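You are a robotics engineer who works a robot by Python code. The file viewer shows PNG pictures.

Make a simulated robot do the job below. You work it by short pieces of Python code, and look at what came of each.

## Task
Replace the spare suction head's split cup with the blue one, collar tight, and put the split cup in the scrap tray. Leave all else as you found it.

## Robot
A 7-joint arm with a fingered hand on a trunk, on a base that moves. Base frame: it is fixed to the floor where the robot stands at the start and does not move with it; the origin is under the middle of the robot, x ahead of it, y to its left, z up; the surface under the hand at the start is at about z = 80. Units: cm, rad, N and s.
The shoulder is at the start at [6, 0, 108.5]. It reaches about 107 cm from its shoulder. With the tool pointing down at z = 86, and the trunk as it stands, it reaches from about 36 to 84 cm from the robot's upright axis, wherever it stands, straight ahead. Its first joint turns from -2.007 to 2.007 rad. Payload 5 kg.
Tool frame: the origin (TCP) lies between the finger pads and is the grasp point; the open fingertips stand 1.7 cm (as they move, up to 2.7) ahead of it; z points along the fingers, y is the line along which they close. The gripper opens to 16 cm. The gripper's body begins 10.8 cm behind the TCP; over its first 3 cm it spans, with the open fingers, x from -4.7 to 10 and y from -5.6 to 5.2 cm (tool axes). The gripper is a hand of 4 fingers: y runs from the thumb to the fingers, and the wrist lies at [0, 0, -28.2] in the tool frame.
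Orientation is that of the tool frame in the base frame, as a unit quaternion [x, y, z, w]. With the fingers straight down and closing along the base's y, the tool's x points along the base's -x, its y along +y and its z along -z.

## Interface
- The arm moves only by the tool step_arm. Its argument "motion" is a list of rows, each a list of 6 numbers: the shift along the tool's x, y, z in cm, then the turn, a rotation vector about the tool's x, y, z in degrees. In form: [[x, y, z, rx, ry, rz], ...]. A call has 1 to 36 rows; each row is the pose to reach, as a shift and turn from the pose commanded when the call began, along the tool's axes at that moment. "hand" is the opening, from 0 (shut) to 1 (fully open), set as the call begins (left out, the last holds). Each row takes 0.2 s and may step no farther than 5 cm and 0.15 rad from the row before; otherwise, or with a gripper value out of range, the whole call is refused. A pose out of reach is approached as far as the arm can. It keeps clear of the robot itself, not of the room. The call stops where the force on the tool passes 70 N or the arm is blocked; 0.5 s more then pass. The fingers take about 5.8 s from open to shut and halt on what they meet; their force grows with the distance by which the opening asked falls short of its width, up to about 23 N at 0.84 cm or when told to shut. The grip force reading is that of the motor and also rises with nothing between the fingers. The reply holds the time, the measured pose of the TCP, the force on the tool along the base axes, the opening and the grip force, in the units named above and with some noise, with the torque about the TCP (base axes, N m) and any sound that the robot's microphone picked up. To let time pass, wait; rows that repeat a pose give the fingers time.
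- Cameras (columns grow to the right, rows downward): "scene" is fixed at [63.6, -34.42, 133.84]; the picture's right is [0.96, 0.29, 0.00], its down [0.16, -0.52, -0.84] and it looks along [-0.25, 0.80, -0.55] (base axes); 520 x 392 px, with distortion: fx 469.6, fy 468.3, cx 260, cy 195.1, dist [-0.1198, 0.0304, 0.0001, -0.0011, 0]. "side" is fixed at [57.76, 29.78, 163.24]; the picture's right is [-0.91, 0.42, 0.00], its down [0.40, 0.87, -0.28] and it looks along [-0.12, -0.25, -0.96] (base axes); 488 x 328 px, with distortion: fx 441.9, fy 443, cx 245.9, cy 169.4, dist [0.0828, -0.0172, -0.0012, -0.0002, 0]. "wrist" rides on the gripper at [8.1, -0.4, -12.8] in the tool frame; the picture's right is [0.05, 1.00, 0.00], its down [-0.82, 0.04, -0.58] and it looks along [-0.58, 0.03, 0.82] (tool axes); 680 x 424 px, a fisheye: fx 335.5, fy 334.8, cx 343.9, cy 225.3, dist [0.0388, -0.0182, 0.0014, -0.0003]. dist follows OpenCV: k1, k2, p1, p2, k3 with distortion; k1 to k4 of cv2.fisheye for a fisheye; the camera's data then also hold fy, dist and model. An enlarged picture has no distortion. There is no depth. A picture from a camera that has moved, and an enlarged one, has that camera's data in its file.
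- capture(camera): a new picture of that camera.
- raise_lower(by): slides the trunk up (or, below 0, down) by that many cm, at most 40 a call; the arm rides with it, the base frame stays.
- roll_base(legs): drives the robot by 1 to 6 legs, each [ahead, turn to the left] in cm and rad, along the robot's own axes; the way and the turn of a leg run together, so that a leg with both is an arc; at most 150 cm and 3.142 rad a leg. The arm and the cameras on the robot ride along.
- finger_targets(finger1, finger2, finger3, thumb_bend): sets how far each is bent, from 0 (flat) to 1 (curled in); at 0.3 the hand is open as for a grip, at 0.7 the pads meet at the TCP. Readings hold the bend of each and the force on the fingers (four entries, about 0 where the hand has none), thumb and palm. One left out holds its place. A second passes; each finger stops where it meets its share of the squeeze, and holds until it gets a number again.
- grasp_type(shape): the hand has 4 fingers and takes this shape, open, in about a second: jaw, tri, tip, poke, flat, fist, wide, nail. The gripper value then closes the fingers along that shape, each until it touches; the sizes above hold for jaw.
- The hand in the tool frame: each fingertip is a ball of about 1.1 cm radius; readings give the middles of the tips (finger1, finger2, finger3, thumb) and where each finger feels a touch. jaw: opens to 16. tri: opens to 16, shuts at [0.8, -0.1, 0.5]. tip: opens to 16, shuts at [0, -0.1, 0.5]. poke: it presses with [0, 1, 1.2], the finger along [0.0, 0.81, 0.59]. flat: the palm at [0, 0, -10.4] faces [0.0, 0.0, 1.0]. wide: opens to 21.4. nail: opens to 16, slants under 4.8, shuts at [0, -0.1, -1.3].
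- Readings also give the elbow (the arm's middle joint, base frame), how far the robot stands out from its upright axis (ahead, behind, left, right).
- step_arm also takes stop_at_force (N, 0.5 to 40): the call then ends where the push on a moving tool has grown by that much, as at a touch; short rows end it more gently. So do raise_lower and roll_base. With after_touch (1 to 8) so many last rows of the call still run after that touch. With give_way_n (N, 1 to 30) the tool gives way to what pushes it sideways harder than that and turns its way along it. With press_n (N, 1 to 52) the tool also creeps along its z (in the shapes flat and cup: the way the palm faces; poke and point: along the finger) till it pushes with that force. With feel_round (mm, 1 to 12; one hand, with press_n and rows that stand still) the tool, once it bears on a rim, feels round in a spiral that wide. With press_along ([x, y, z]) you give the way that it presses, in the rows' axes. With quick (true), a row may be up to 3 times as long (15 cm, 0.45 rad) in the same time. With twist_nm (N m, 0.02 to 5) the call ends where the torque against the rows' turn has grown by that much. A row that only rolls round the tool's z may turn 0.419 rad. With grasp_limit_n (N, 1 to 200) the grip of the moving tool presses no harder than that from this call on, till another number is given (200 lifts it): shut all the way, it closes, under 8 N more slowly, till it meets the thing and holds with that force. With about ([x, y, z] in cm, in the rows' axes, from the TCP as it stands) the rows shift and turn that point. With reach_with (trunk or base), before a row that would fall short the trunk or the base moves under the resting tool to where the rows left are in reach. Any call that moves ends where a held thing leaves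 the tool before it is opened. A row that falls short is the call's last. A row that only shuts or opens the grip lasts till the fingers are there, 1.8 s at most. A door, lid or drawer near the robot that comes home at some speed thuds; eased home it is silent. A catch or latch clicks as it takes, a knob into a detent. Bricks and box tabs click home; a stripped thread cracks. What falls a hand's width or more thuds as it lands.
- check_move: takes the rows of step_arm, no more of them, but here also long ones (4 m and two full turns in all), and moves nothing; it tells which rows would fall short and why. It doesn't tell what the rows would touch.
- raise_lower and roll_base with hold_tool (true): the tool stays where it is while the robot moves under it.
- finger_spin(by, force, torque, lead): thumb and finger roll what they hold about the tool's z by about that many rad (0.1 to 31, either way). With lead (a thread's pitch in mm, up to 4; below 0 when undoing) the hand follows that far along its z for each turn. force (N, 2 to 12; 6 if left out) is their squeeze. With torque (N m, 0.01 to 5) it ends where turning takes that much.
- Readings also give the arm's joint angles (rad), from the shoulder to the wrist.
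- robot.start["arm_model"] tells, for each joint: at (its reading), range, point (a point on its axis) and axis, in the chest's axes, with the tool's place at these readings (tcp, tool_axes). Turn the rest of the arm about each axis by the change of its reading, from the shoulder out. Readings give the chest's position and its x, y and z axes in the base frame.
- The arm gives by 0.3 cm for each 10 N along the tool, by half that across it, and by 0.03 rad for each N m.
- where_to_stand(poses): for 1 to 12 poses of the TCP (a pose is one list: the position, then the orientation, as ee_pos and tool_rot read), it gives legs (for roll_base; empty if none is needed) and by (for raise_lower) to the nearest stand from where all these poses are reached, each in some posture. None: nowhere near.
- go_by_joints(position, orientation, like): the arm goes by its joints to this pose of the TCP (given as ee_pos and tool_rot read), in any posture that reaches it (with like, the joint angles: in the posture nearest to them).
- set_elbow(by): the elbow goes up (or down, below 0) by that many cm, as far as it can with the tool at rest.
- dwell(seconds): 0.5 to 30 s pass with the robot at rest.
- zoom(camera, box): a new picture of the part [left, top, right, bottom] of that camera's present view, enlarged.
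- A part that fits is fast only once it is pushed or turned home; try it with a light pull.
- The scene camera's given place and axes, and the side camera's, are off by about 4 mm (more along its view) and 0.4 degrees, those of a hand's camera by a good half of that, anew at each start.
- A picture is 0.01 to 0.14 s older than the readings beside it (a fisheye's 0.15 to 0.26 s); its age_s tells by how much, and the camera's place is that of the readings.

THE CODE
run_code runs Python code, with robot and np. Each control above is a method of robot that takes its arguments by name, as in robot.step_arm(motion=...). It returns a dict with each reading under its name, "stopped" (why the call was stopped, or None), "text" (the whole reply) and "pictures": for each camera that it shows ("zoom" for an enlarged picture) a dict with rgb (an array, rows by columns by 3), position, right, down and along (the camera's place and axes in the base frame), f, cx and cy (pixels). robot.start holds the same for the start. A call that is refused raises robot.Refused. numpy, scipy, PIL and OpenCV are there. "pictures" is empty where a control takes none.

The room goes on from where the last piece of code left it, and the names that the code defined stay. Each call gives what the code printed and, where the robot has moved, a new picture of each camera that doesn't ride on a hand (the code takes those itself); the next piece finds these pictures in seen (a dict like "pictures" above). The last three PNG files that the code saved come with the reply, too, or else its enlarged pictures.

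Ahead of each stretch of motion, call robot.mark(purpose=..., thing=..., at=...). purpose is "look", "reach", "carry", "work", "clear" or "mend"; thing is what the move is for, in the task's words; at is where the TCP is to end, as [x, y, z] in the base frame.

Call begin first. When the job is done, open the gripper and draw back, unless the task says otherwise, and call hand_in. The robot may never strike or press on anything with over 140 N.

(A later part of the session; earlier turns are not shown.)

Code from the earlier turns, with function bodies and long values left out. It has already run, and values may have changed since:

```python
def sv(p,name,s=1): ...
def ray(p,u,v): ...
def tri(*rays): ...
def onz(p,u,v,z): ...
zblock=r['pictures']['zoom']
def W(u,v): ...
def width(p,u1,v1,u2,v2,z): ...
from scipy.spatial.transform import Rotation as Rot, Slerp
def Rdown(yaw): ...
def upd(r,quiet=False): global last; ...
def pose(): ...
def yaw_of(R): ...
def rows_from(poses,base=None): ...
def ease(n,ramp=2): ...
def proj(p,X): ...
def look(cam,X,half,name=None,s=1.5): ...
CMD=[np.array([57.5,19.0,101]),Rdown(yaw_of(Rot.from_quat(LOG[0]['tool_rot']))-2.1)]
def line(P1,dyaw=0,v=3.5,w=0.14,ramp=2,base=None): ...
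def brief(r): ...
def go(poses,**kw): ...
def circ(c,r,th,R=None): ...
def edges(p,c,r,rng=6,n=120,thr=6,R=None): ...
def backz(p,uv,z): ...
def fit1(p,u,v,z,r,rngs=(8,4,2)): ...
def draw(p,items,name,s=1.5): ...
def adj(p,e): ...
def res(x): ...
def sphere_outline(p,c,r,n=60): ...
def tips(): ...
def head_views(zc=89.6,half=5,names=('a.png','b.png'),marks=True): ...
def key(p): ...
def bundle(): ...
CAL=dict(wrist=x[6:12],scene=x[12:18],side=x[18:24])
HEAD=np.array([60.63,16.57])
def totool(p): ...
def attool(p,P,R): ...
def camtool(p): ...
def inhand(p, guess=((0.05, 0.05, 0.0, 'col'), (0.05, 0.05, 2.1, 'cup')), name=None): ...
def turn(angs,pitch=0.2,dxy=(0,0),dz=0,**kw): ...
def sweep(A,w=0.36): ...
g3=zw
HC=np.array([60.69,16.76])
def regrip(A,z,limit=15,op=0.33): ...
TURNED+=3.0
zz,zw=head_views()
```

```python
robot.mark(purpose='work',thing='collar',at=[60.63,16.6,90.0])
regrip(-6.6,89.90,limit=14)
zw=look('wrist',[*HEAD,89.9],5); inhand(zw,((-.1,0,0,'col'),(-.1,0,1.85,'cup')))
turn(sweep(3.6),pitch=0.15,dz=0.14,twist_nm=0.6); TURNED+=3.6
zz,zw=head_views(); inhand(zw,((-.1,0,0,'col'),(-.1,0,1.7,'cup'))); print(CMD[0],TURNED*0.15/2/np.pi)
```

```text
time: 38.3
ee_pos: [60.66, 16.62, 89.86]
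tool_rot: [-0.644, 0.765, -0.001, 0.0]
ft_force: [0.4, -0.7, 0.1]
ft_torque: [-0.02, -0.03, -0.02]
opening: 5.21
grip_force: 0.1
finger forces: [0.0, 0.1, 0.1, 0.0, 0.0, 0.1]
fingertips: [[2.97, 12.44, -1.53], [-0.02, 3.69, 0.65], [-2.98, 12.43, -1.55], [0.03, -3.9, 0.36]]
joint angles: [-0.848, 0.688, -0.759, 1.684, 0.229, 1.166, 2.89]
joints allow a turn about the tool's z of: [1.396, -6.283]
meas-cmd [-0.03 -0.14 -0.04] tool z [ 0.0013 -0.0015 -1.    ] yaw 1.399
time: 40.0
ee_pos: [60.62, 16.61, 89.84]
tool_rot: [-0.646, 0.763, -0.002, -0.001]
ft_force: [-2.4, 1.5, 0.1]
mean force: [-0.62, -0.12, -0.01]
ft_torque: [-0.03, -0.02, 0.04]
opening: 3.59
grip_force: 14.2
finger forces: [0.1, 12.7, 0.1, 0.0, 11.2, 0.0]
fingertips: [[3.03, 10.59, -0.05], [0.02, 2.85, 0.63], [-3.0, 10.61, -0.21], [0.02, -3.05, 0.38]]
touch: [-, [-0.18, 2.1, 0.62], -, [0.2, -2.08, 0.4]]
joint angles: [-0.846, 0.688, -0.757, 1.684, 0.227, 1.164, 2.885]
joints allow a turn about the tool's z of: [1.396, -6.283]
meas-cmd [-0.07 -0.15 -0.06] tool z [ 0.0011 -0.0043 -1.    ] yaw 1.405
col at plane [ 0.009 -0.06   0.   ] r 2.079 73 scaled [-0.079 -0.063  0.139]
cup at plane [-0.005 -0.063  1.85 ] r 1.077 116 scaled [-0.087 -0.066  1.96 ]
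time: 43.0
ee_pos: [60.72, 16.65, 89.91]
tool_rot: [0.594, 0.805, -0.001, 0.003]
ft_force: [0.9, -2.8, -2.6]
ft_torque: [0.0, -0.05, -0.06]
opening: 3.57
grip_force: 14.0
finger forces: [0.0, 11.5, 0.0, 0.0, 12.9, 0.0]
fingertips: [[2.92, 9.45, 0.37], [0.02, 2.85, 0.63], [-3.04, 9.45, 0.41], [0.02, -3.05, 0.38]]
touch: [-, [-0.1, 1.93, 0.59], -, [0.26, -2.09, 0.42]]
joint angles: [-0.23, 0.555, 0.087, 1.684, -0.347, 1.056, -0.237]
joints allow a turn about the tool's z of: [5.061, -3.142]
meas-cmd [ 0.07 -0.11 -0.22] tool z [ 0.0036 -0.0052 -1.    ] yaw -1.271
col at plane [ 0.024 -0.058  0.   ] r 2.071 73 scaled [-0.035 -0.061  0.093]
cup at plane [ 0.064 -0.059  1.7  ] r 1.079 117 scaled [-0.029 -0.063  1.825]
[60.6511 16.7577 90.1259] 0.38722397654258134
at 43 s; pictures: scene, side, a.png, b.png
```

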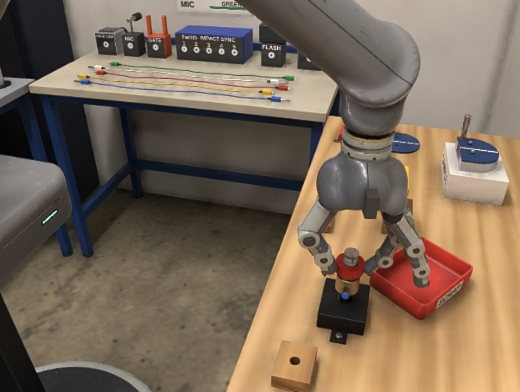

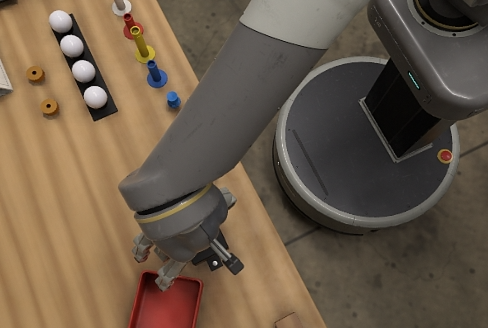

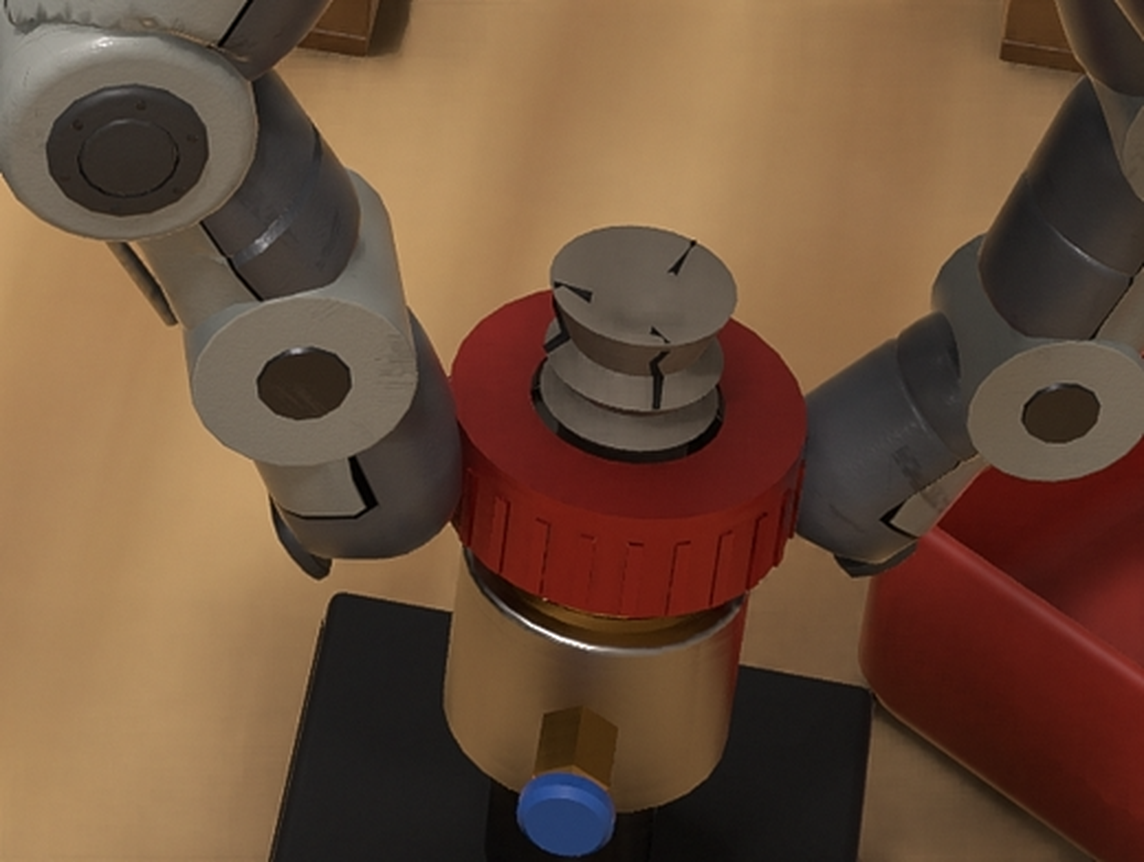

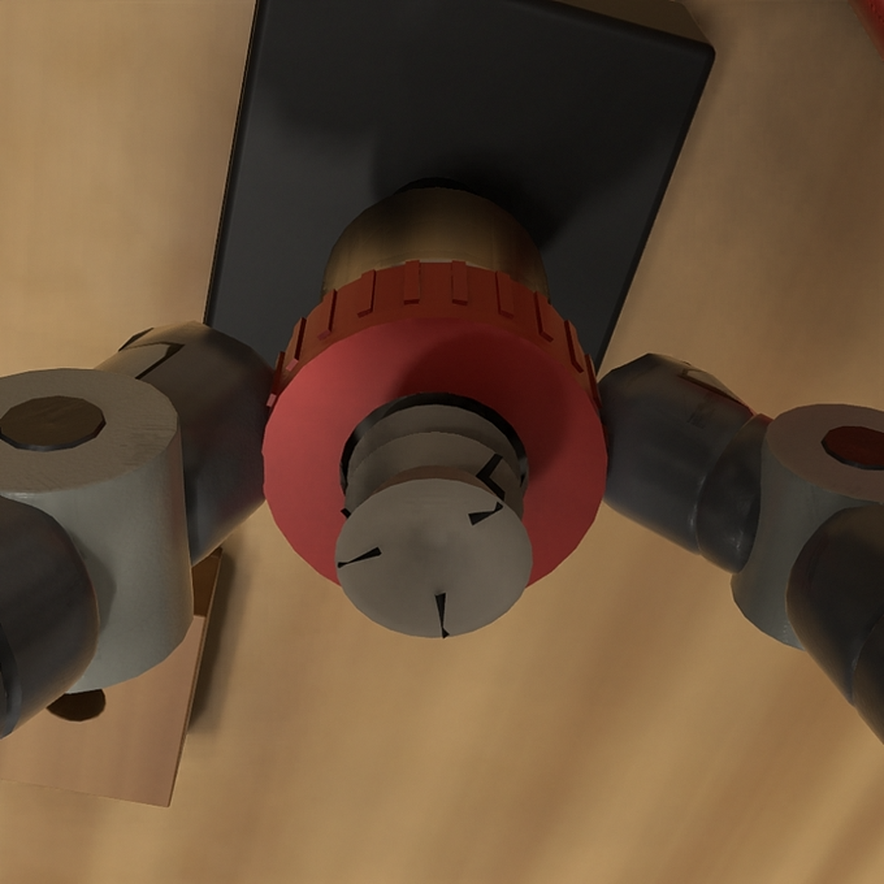

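```python
bk1=look('wrist',[56.1,3.9,82.2],5); bk1['cmd']=tuple(CMD)
bl1=look('wrist',[54.9,-10.7,82.5],4); bl1['cmd']=tuple(CMD); hd1=zw
turn(sweep(3.0),pitch=0.15,dz=0.06,twist_nm=0.6); TURNED+=3.0
zz,zw=head_views(); inhand(zw,((-.1,0,0,'col'),(-.1,0,1.7,'cup'))); print(CMD[0],TURNED*0.15/2/np.pi)
```

```text
time: 45.5
ee_pos: [60.57, 16.53, 90.04]
tool_rot: [0.76, -0.65, 0.0, -0.001]
ft_force: [-1.1, -1.2, -6.2]
ft_torque: [0.04, 0.04, -0.05]
opening: 3.5
grip_force: 14.0
finger forces: [0.0, 12.3, 0.1, 0.1, 11.1, 0.1]
fingertips: [[2.92, 9.45, 0.37], [-0.02, 2.84, 0.77], [-3.04, 9.45, 0.41], [0.02, -3.05, 0.38]]
touch: [-, [-0.1, 1.99, 0.72], -, [0.18, -2.08, 0.46]]
joint angles: [0.211, 0.654, 0.688, 1.686, -0.794, 1.143, -2.957]
joints allow a turn about the tool's z of: [6.283, -0.175]
meas-cmd [-0.12 -0.24 -0.22] tool z [ 0.0013  0.0015 -1.    ] yaw 1.727
col at plane [-0.034 -0.045  0.   ] r 2.065 86 scaled [-0.069 -0.046  0.056]
cup at plane [-0.06  -0.037  1.7  ] r 1.068 119 scaled [-0.073 -0.037  1.718]
[60.6901 16.7663 90.2576] 0.45884370093393423
at 45 s; pictures: scene, side, a.png, b.png
```

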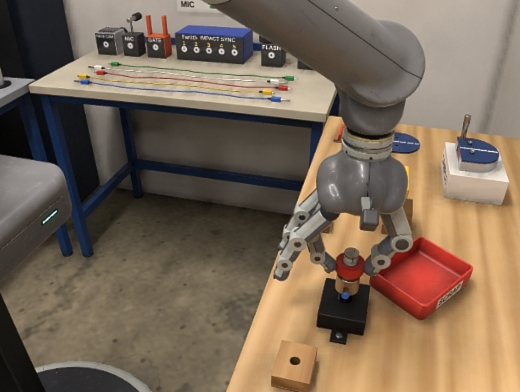

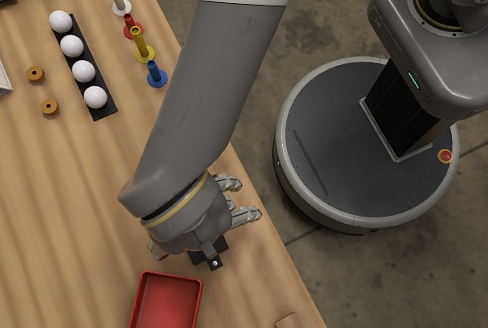

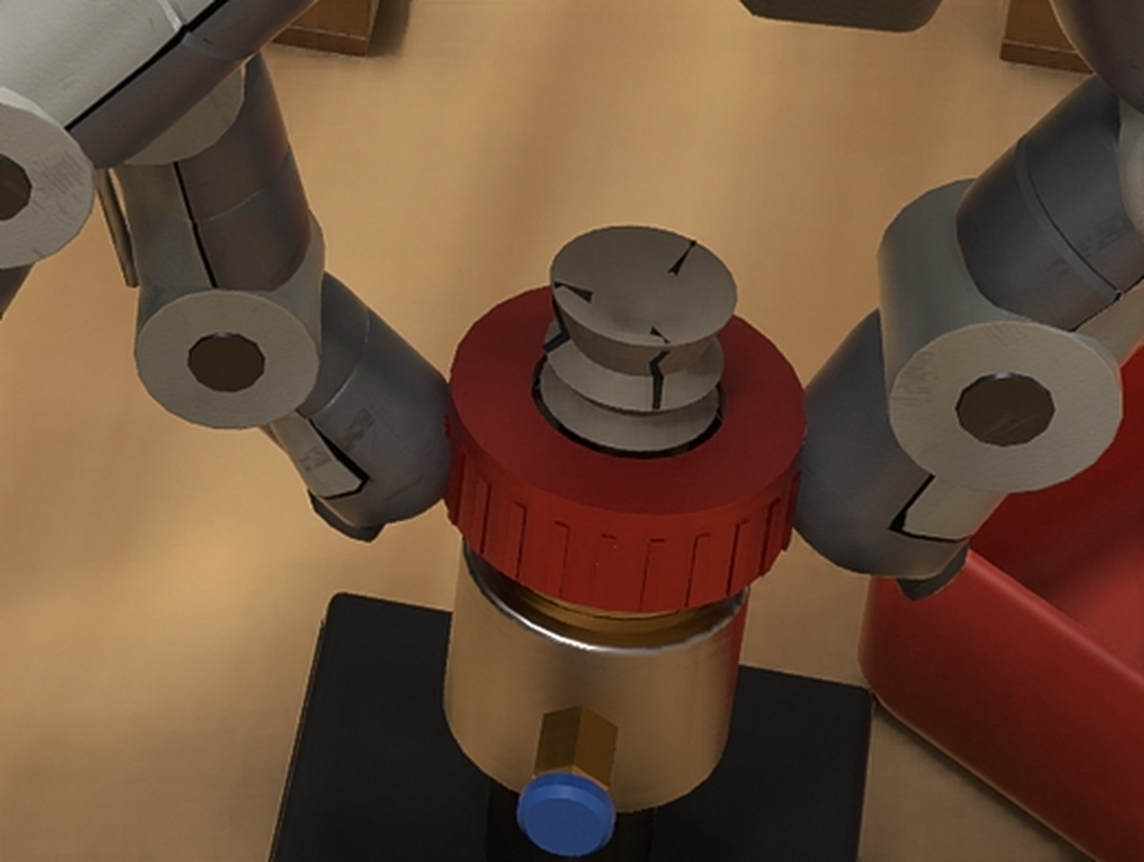

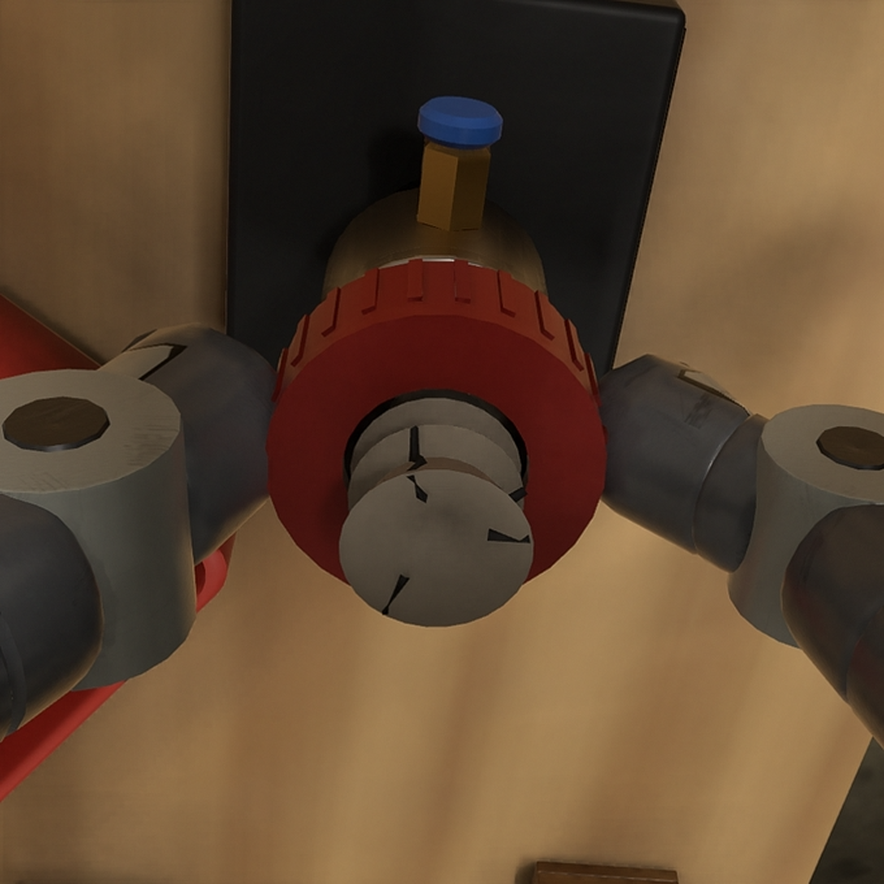

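```python
robot.mark(purpose='work',thing='collar',at=[60.63,16.6,90.2])
regrip(-6.6,90.08,limit=14)
zw=look('wrist',[*HEAD,90.1],5); inhand(zw,((-.1,0,0,'col'),(-.1,0,1.7,'cup')))
turn(sweep(3.6),pitch=0.15,dz=0.14,twist_nm=0.6); TURNED+=3.6
zz,zw=head_views(); inhand(zw,((-.1,0,0,'col'),(-.1,0,1.6,'cup'))); print(CMD[0],TURNED*0.15/2/np.pi)
```

```text
time: 51.5
ee_pos: [60.61, 16.53, 90.04]
tool_rot: [-0.643, 0.766, -0.001, -0.001]
ft_force: [0.6, -0.3, -0.3]
ft_torque: [0.04, 0.02, -0.04]
opening: 5.24
grip_force: 0.1
finger forces: [0.1, 0.1, 0.0, 0.0, 0.1, 0.0]
fingertips: [[3.08, 12.29, -1.32], [0.03, 3.74, 0.59], [-2.98, 12.58, -1.47], [0.03, -3.82, 0.41]]
joint angles: [-0.866, 0.696, -0.789, 1.681, 0.243, 1.182, 2.871]
joints allow a turn about the tool's z of: [1.396, -6.283]
meas-cmd [-0.08 -0.23 -0.04] tool z [-0.0002 -0.0028 -1.    ] yaw 1.397
time: 53.1
ee_pos: [60.62, 16.49, 90.0]
tool_rot: [-0.646, 0.763, 0.0, -0.001]
ft_force: [-0.4, -0.1, -0.2]
mean force: [-0.22, 0.07, 0.06]
ft_torque: [-0.02, 0.03, -0.02]
opening: 3.62
grip_force: 13.8
finger forces: [0.0, 12.8, 0.1, 0.0, 12.3, 0.1]
fingertips: [[3.07, 10.51, -0.03], [-0.05, 2.84, 0.57], [-2.95, 10.59, -0.13], [0.0, -3.02, 0.39]]
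touch: [-, [0.08, 1.98, 0.54], -, [-0.04, -2.0, 0.43]]
joint angles: [-0.864, 0.696, -0.787, 1.681, 0.241, 1.182, 2.866]
joints allow a turn about the tool's z of: [1.396, -6.283]
meas-cmd [-0.07 -0.27 -0.08] tool z [-0.0015 -0.0013 -1.    ] yaw 1.405
col at plane [ 0.018 -0.024  0.   ] r 2.071 74 scaled [-0.039 -0.026  0.09 ]
cup at plane [-0.013 -0.024  1.7  ] r 1.072 118 scaled [-0.051 -0.026  1.752]
time: 56.1
ee_pos: [60.61, 16.55, 90.0]
tool_rot: [0.597, 0.802, 0.002, 0.001]
ft_force: [-1.4, -1.9, 0.1]
ft_torque: [-0.05, -0.02, -0.01]
opening: 3.6
grip_force: 13.8
finger forces: [0.0, 12.3, 0.0, 0.0, 13.4, 0.0]
fingertips: [[3.01, 9.66, 0.37], [-0.05, 2.84, 0.57], [-2.93, 9.92, 0.3], [0.0, -3.02, 0.39]]
touch: [-, [0.09, 1.98, 0.54], -, [-0.1, -2.01, 0.4]]
joint angles: [-0.243, 0.552, 0.066, 1.686, -0.326, 1.058, -0.25]
joints allow a turn about the tool's z of: [5.061, -3.142]
meas-cmd [-0.04 -0.21 -0.31] tool z [ 0.004  0.002 -1.   ] yaw -1.28
col at plane [ 0.006 -0.023  0.   ] r 2.065 75 scaled [-0.028 -0.024  0.053]
cup at plane [-0.018 -0.021  1.6  ] r 1.069 117 scaled [-0.039 -0.022  1.629]
[60.6511 16.7577 90.3059] 0.5447873702035577
at 56 s; pictures: scene, side, a.png, b.png
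```

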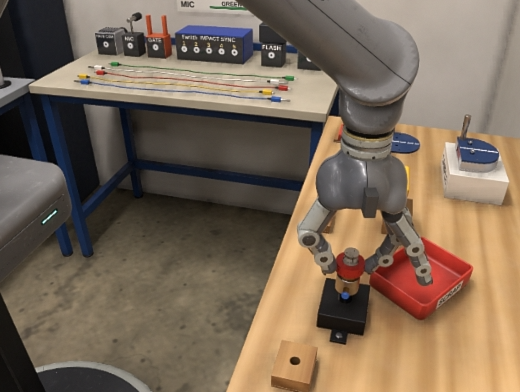

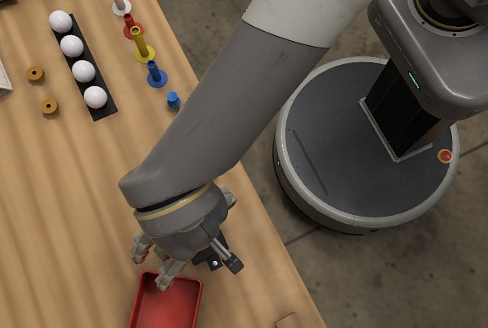

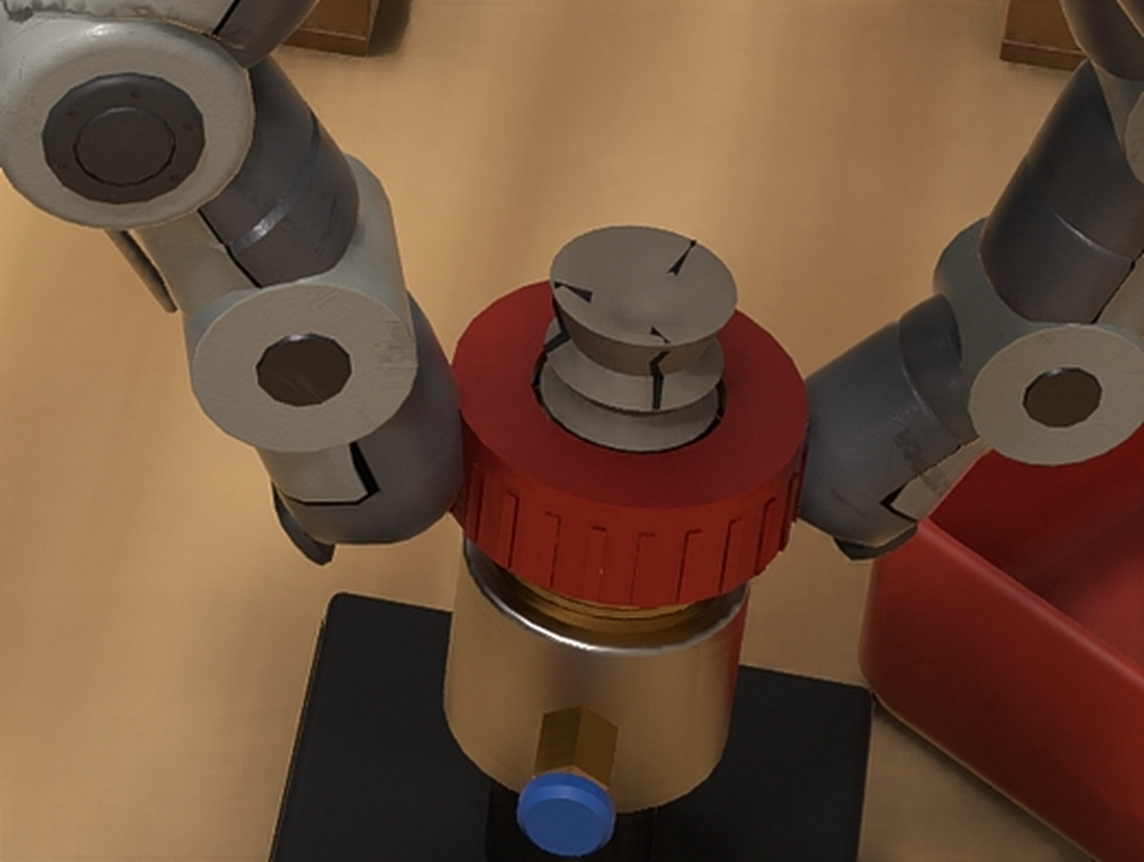

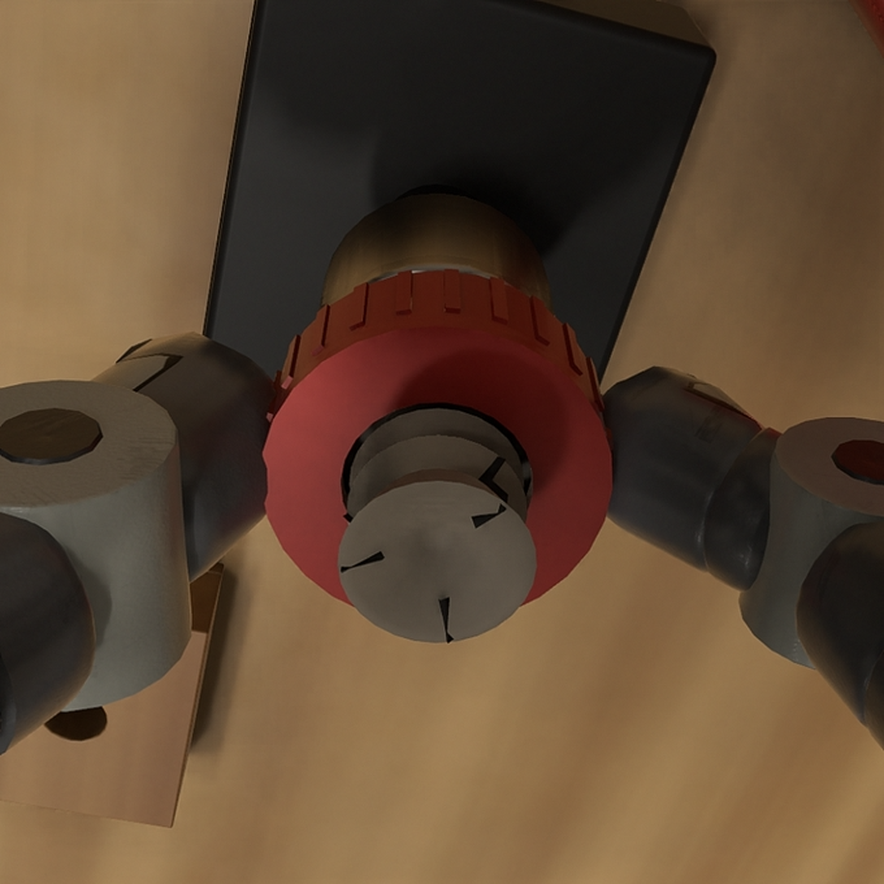

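```python
turn(sweep(3.0),pitch=0.15,dz=0.1,twist_nm=0.6); TURNED+=3.0
zz,zw=head_views(); inhand(zw,((-.1,0,0,'col'),(-.1,0,1.5,'cup'))); print(CMD[0],TURNED*0.15/2/np.pi)
```

```text
time: 58.7
ee_pos: [60.7, 16.61, 90.49]
tool_rot: [0.759, -0.652, 0.002, 0.0]
ft_force: [0.5, 0.4, 0.1]
ft_torque: [0.02, 0.01, 0.02]
opening: 3.57
grip_force: 14.0
finger forces: [0.0, 12.4, 0.0, 0.0, 12.4, 0.1]
fingertips: [[3.01, 9.66, 0.37], [-0.05, 2.84, 0.57], [-2.93, 9.92, 0.3], [0.0, -3.02, 0.39]]
touch: [-, [0.13, 1.96, 0.53], -, [-0.11, -1.98, 0.38]]
joint angles: [0.194, 0.646, 0.667, 1.679, -0.782, 1.152, -2.965]
joints allow a turn about the tool's z of: [6.283, -0.175]
meas-cmd [ 0.01 -0.16  0.01] tool z [ 0.003  -0.0026 -1.    ] yaw 1.722
col at plane [ 0.018 -0.017  0.   ] r 2.069 108 scaled [-0.033 -0.02   0.08 ]
cup at plane [-0.214  0.04   1.5  ] r 1.048 113 scaled [-0.079  0.048  1.306]
[60.6901 16.7663 90.4776] 0.6164070945949106
at 59 s; pictures: scene, side, a.png, b.png
```

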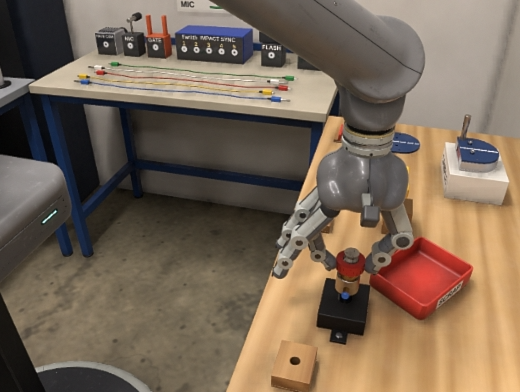

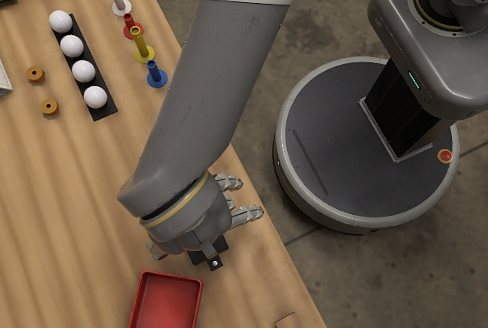

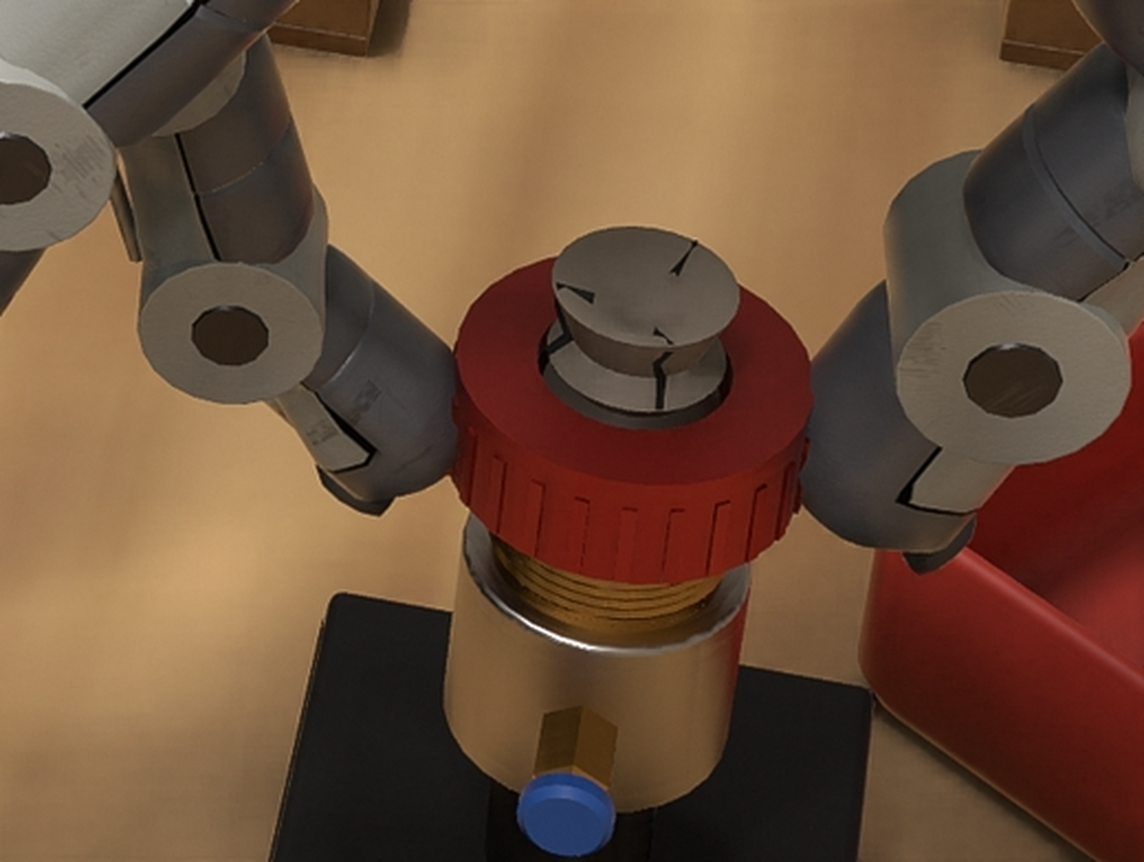

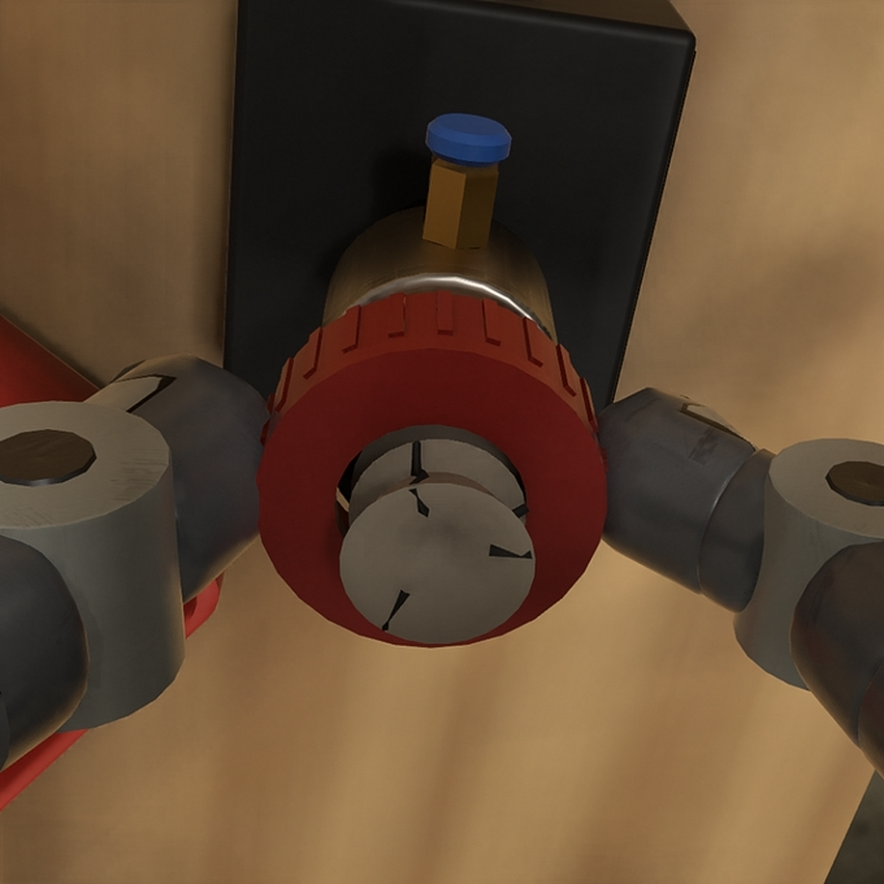

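```python
off_view=zw
bk2=look('wrist',[56.1,3.9,82.2],5); sv(bk1,'a.png',1.3); sv(bk2,'b.png',1.3); sv(bl1,'c.png',1.3)
q=adj(zblock,CAL['scene'])
for z in (82.0,82.2):
    C=np.array([onz(q,u/2,v/2,z) for u,v in ((327,212),(693,292),(613,682),(220,586))]); print(C,C.mean(0),np.linalg.norm(C-np.roll(C,1,0),axis=1))
o,d=ray(q,217/2,709/2); C0=onz(q,110,293,82.0); t=np.linalg.norm((C0-o)[:2])/np.linalg.norm(d[:2]); print(o+t*d)
```

```text
[[53.4227  6.7931 82.    ]
 [58.3986  6.9349 82.    ]
 [58.5906  0.9362 82.    ]
 [53.6223  0.8281 82.    ]] [56.0086  3.8731 82.    ] [5.9683 4.978  6.0018 4.9694]
[[53.4607  6.6328 82.2   ]
 [58.4175  6.7741 82.2   ]
 [58.6087  0.7984 82.2   ]
 [53.6596  0.6907 82.2   ]] [56.0366  3.724  82.2   ] [5.9454 4.9588 5.9787 4.9503]
[53.6081  0.8242 79.4756]
at 59 s; pictures: a.png, b.png, c.png
```

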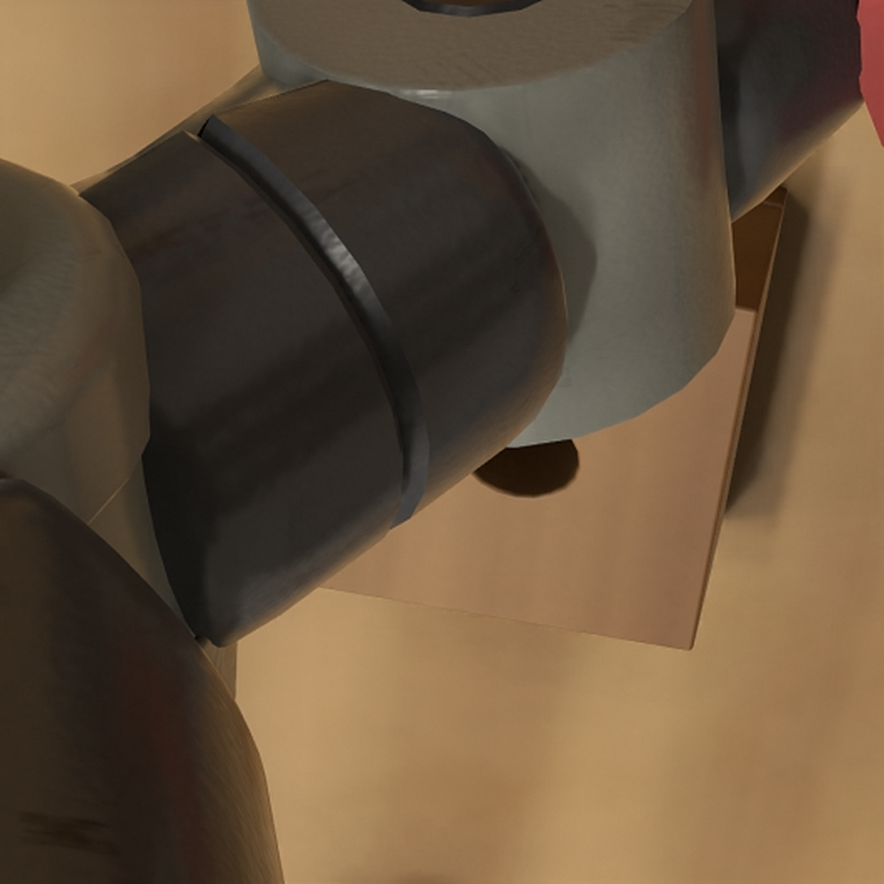

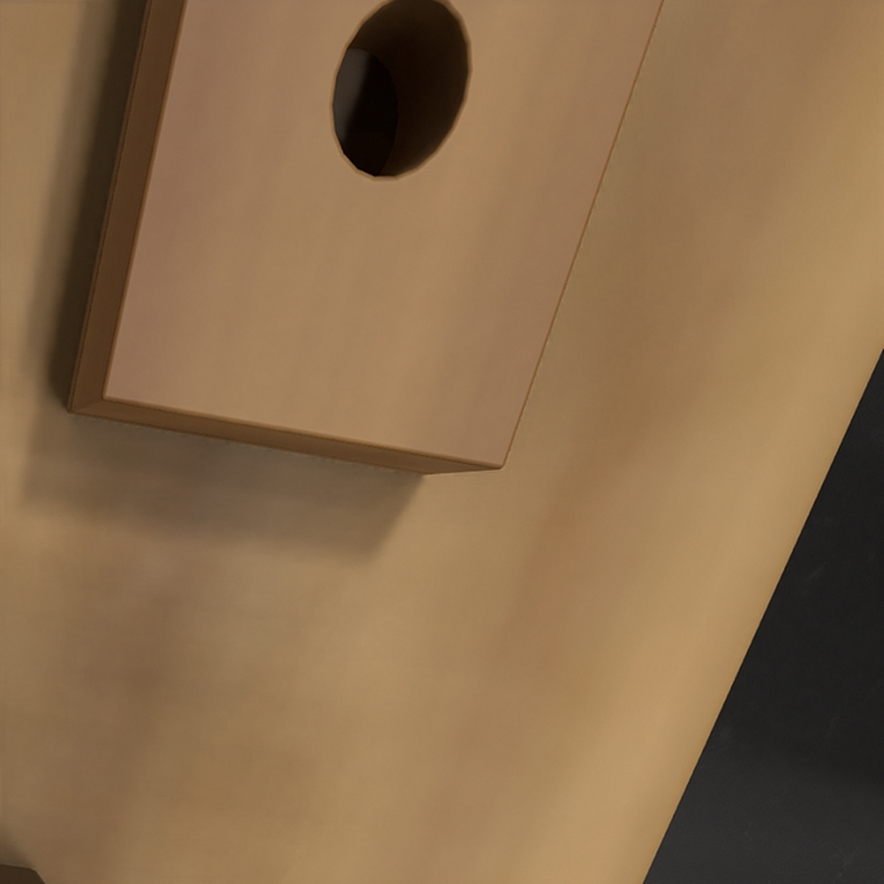

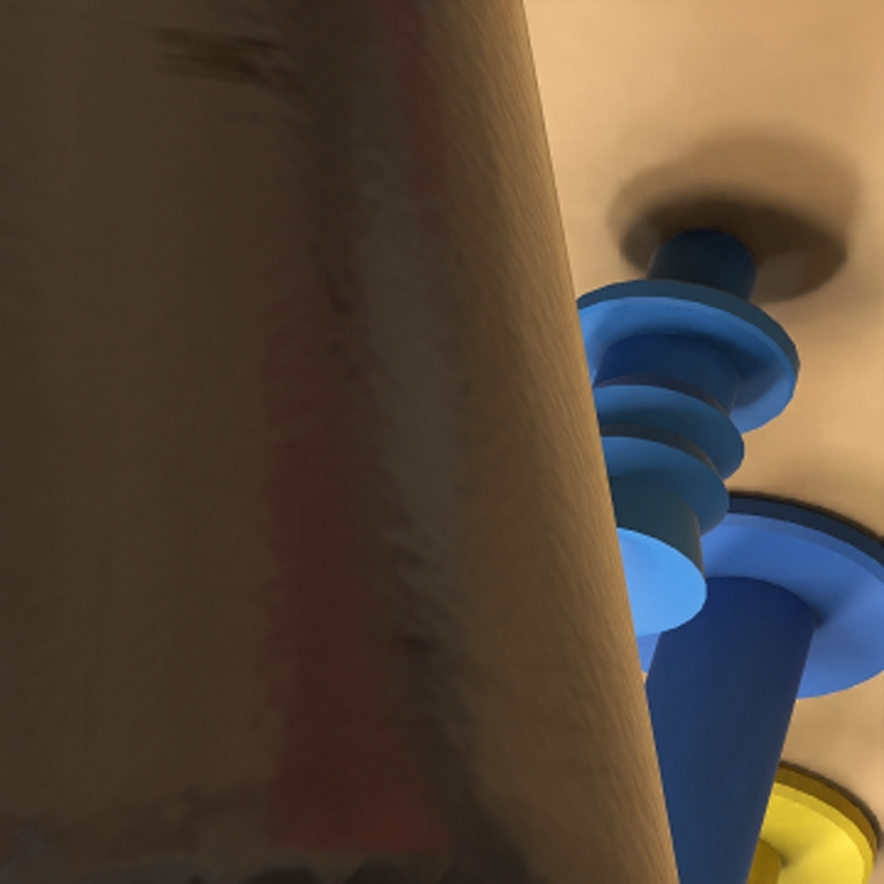

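```python
robot.mark(purpose='carry',thing='collar',at=[56.0,3.9,83.5])
P0,R0=CMD; d=np.array([-0.07,-0.05,0])
go([(P0+d+[0,0,z],R0) for z in (0.1,0.35,0.7,1.1,1.55,2.1,2.8,3.4,3.8)])
zz=look('scene',[*HEAD,91],5,'a.png',2.2); zw=look('wrist',[*HEAD,92],5,'b.png',1.3); inhand(zw,((-.1,0,0,'col'),));
```

```text
time: 61.0
ee_pos: [60.54, 16.59, 94.25]
tool_rot: [0.757, -0.653, 0.002, 0.001]
ft_force: [-0.6, 0.5, -0.8]
ft_torque: [-0.05, -0.02, -0.03]
opening: 3.57
grip_force: 13.8
finger forces: [0.1, 12.4, 0.0, 0.1, 12.4, 0.0]
fingertips: [[3.01, 9.66, 0.37], [-0.05, 2.84, 0.57], [-2.93, 9.92, 0.3], [0.0, -3.02, 0.39]]
touch: [-, [0.06, 1.99, 0.65], -, [-0.15, -1.96, 0.43]]
joint angles: [0.229, 0.604, 0.717, 1.651, -0.791, 1.243, -3.007]
joints allow a turn about the tool's z of: [6.283, 0.0]
meas-cmd [-0.08 -0.13 -0.03] tool z [ 0.0017 -0.0041 -1.    ] yaw 1.718
col at plane [ 0.017 -0.018  0.   ] r 2.068 101 scaled [-0.03  -0.02   0.073]
at 61 s; pictures: scene, side, a.png, b.png
```

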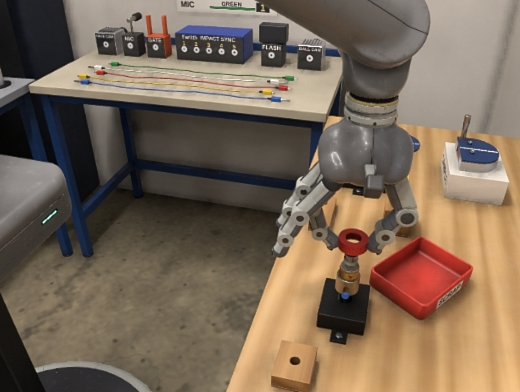

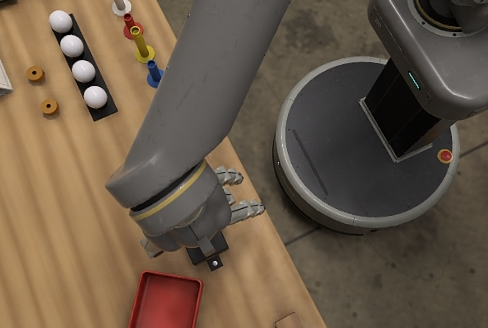

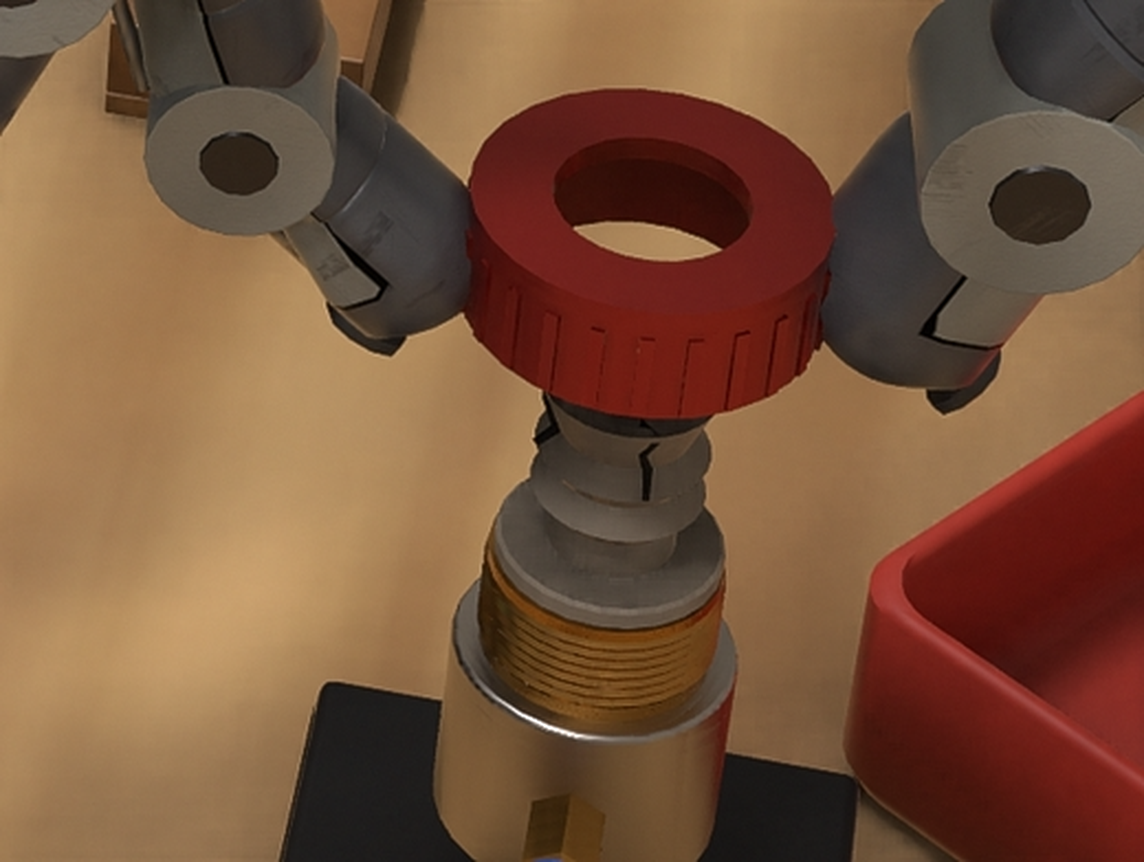

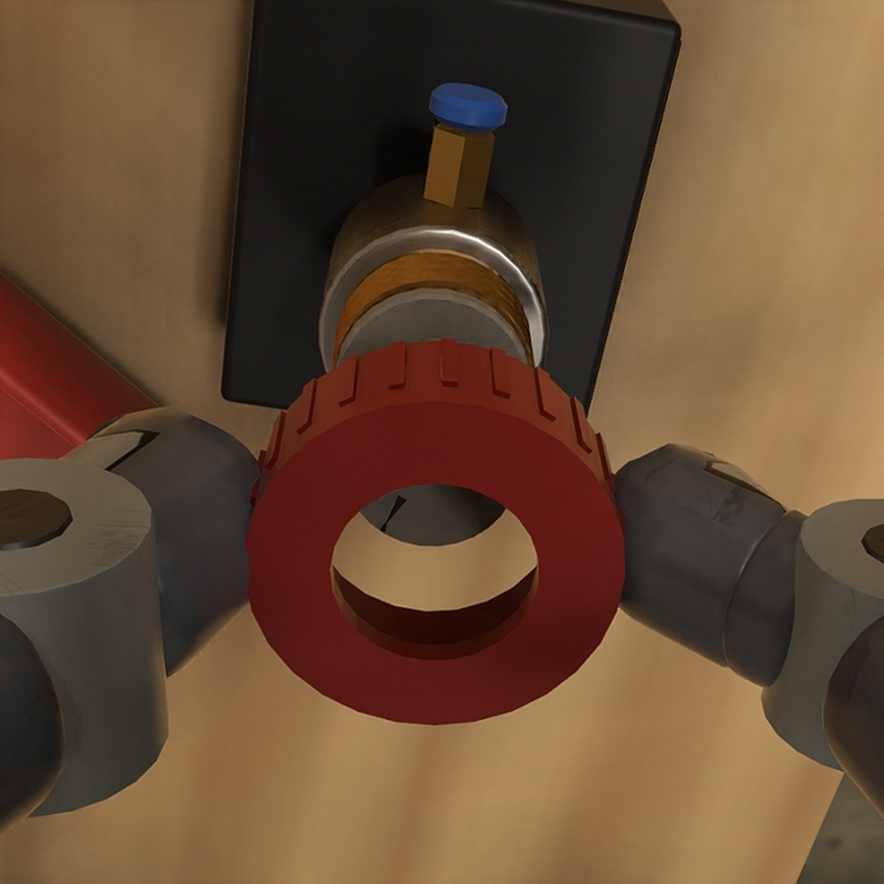

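```python
from scipy.interpolate import PchipInterpolator
def curve(pts,dyaw=0,v=3.0,ramp=2,yawspan=(0,1)):
    # smooth path from CMD through pts
    P0,R0=CMD; y0=yaw_of(R0); A=np.array([P0]+list(pts),float)
    t=np.r_[0,np.cumsum(np.linalg.norm(np.diff(A,axis=0),axis=1))]; f=PchipInterpolator(t,A)
    tt=np.linspace(0,t[-1],400); Q=f(tt); L=np.r_[0,np.cumsum(np.linalg.norm(np.diff(Q,axis=0),axis=1))]
    for n in range(2,80):
        s=ease(n,ramp); ys=np.clip((s-yawspan[0])/(yawspan[1]-yawspan[0]),0,1)
        if np.diff(np.r_[0,s]).max()*L[-1]<=v and np.diff(np.r_[0,ys]).max()*abs(dyaw)<=0.14: break
    return [(f(np.interp(a*L[-1],L,tt)),Rdown(y0+dyaw*b)) for a,b in zip(s,ys)]
print(yaw_of(CMD[1]))
for yw in (1.57,1.45,1.3):
    ps=curve([[59.0,12,94.4],[56.5,5.0,90],[56.07,4.05,85.0]],yw-yaw_of(CMD[1]))
    print(yw,len(ps),robot.check_move(motion=rows_from(ps,tuple(CMD)))['text'])
for yw in (1.57,1.2,1.0):
    ps=curve([[59.0,12,94.4],[55,-10,92],[55,-10.8,83.5]],yw-yaw_of(CMD[1]))
    print(yw,len(ps),robot.check_move(motion=rows_from(ps,tuple(CMD)))['text'])
```

```text
1.7180000006666662
1.57 9 every row is in reach
fingertips at the last pose, as now bent (base frame): [[46.4, 0.9, 84.6], [53.3, 3.9, 84.4], [46.2, 6.9, 84.7], [59.1, 3.9, 84.6]]
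1.45 9 every row is in reach
fingertips at the last pose, as now bent (base frame): [[46.1, 2.1, 84.6], [53.3, 4.3, 84.4], [46.6, 8.1, 84.7], [59.0, 3.6, 84.6]]
1.3 9 every row is in reach
fingertips at the last pose, as now bent (base frame): [[45.9, 3.6, 84.6], [53.4, 4.7, 84.4], [47.3, 9.4, 84.7], [58.9, 3.1, 84.6]]
1.57 15 every row is in reach
fingertips at the last pose, as now bent (base frame): [[45.3, -13.9, 83.1], [52.2, -10.9, 82.9], [45.1, -7.9, 83.2], [58.0, -10.9, 83.1]]
1.2 15 every row is in reach
fingertips at the last pose, as now bent (base frame): [[44.9, -10.2, 83.1], [52.4, -9.9, 82.9], [46.9, -4.6, 83.2], [57.8, -12.0, 83.1]]
1.0 15 every row is in reach
fingertips at the last pose, as now bent (base frame): [[45.2, -8.2, 83.1], [52.6, -9.4, 82.9], [48.3, -3.1, 83.2], [57.5, -12.5, 83.1]]
at 61 s; pictures: scene, side
```

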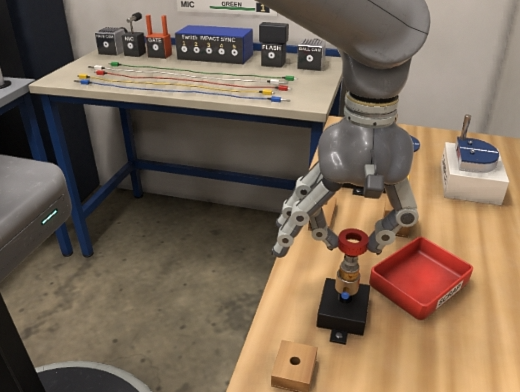

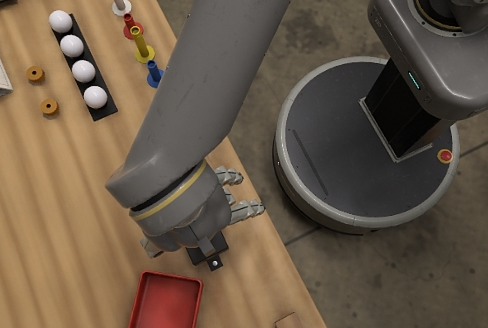

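```python
go(curve([[59.0,12,94.4],[56.4,4.9,90],[56.06,4.04,84.4]],1.52-yaw_of(CMD[1]),v=2.4))
zz=look('scene',[56,3.9,83],5,'a.png',2.2); zw=look('wrist',[56,3.9,83],5,'b.png',1.3); inhand(zw,((-.1,0,0,'col'),));
```

```text
time: 63.5
ee_pos: [56.17, 3.8, 84.3]
tool_rot: [-0.691, 0.722, 0.002, 0.001]
ft_force: [-0.3, -0.6, -0.3]
ft_torque: [-0.02, -0.01, 0.03]
opening: 3.57
grip_force: 14.1
finger forces: [0.0, 12.3, 0.0, 0.0, 12.3, 0.0]
fingertips: [[3.01, 9.66, 0.37], [-0.05, 2.84, 0.57], [-2.93, 9.92, 0.3], [0.0, -3.02, 0.39]]
touch: [-, [0.14, 2.01, 0.59], -, [-0.04, -2.03, 0.4]]
joint angles: [0.459, 0.606, 0.658, 1.948, -0.757, 0.892, -2.833]
joints allow a turn about the tool's z of: [6.283, -0.349]
meas-cmd [ 0.11 -0.24 -0.1 ] tool z [-0.0013  0.0043 -1.    ] yaw 1.527
col at plane [ 0.012 -0.022  0.   ] r 2.069 79 scaled [-0.04  -0.025  0.083]
at 64 s; pictures: scene, side, a.png, b.png
```

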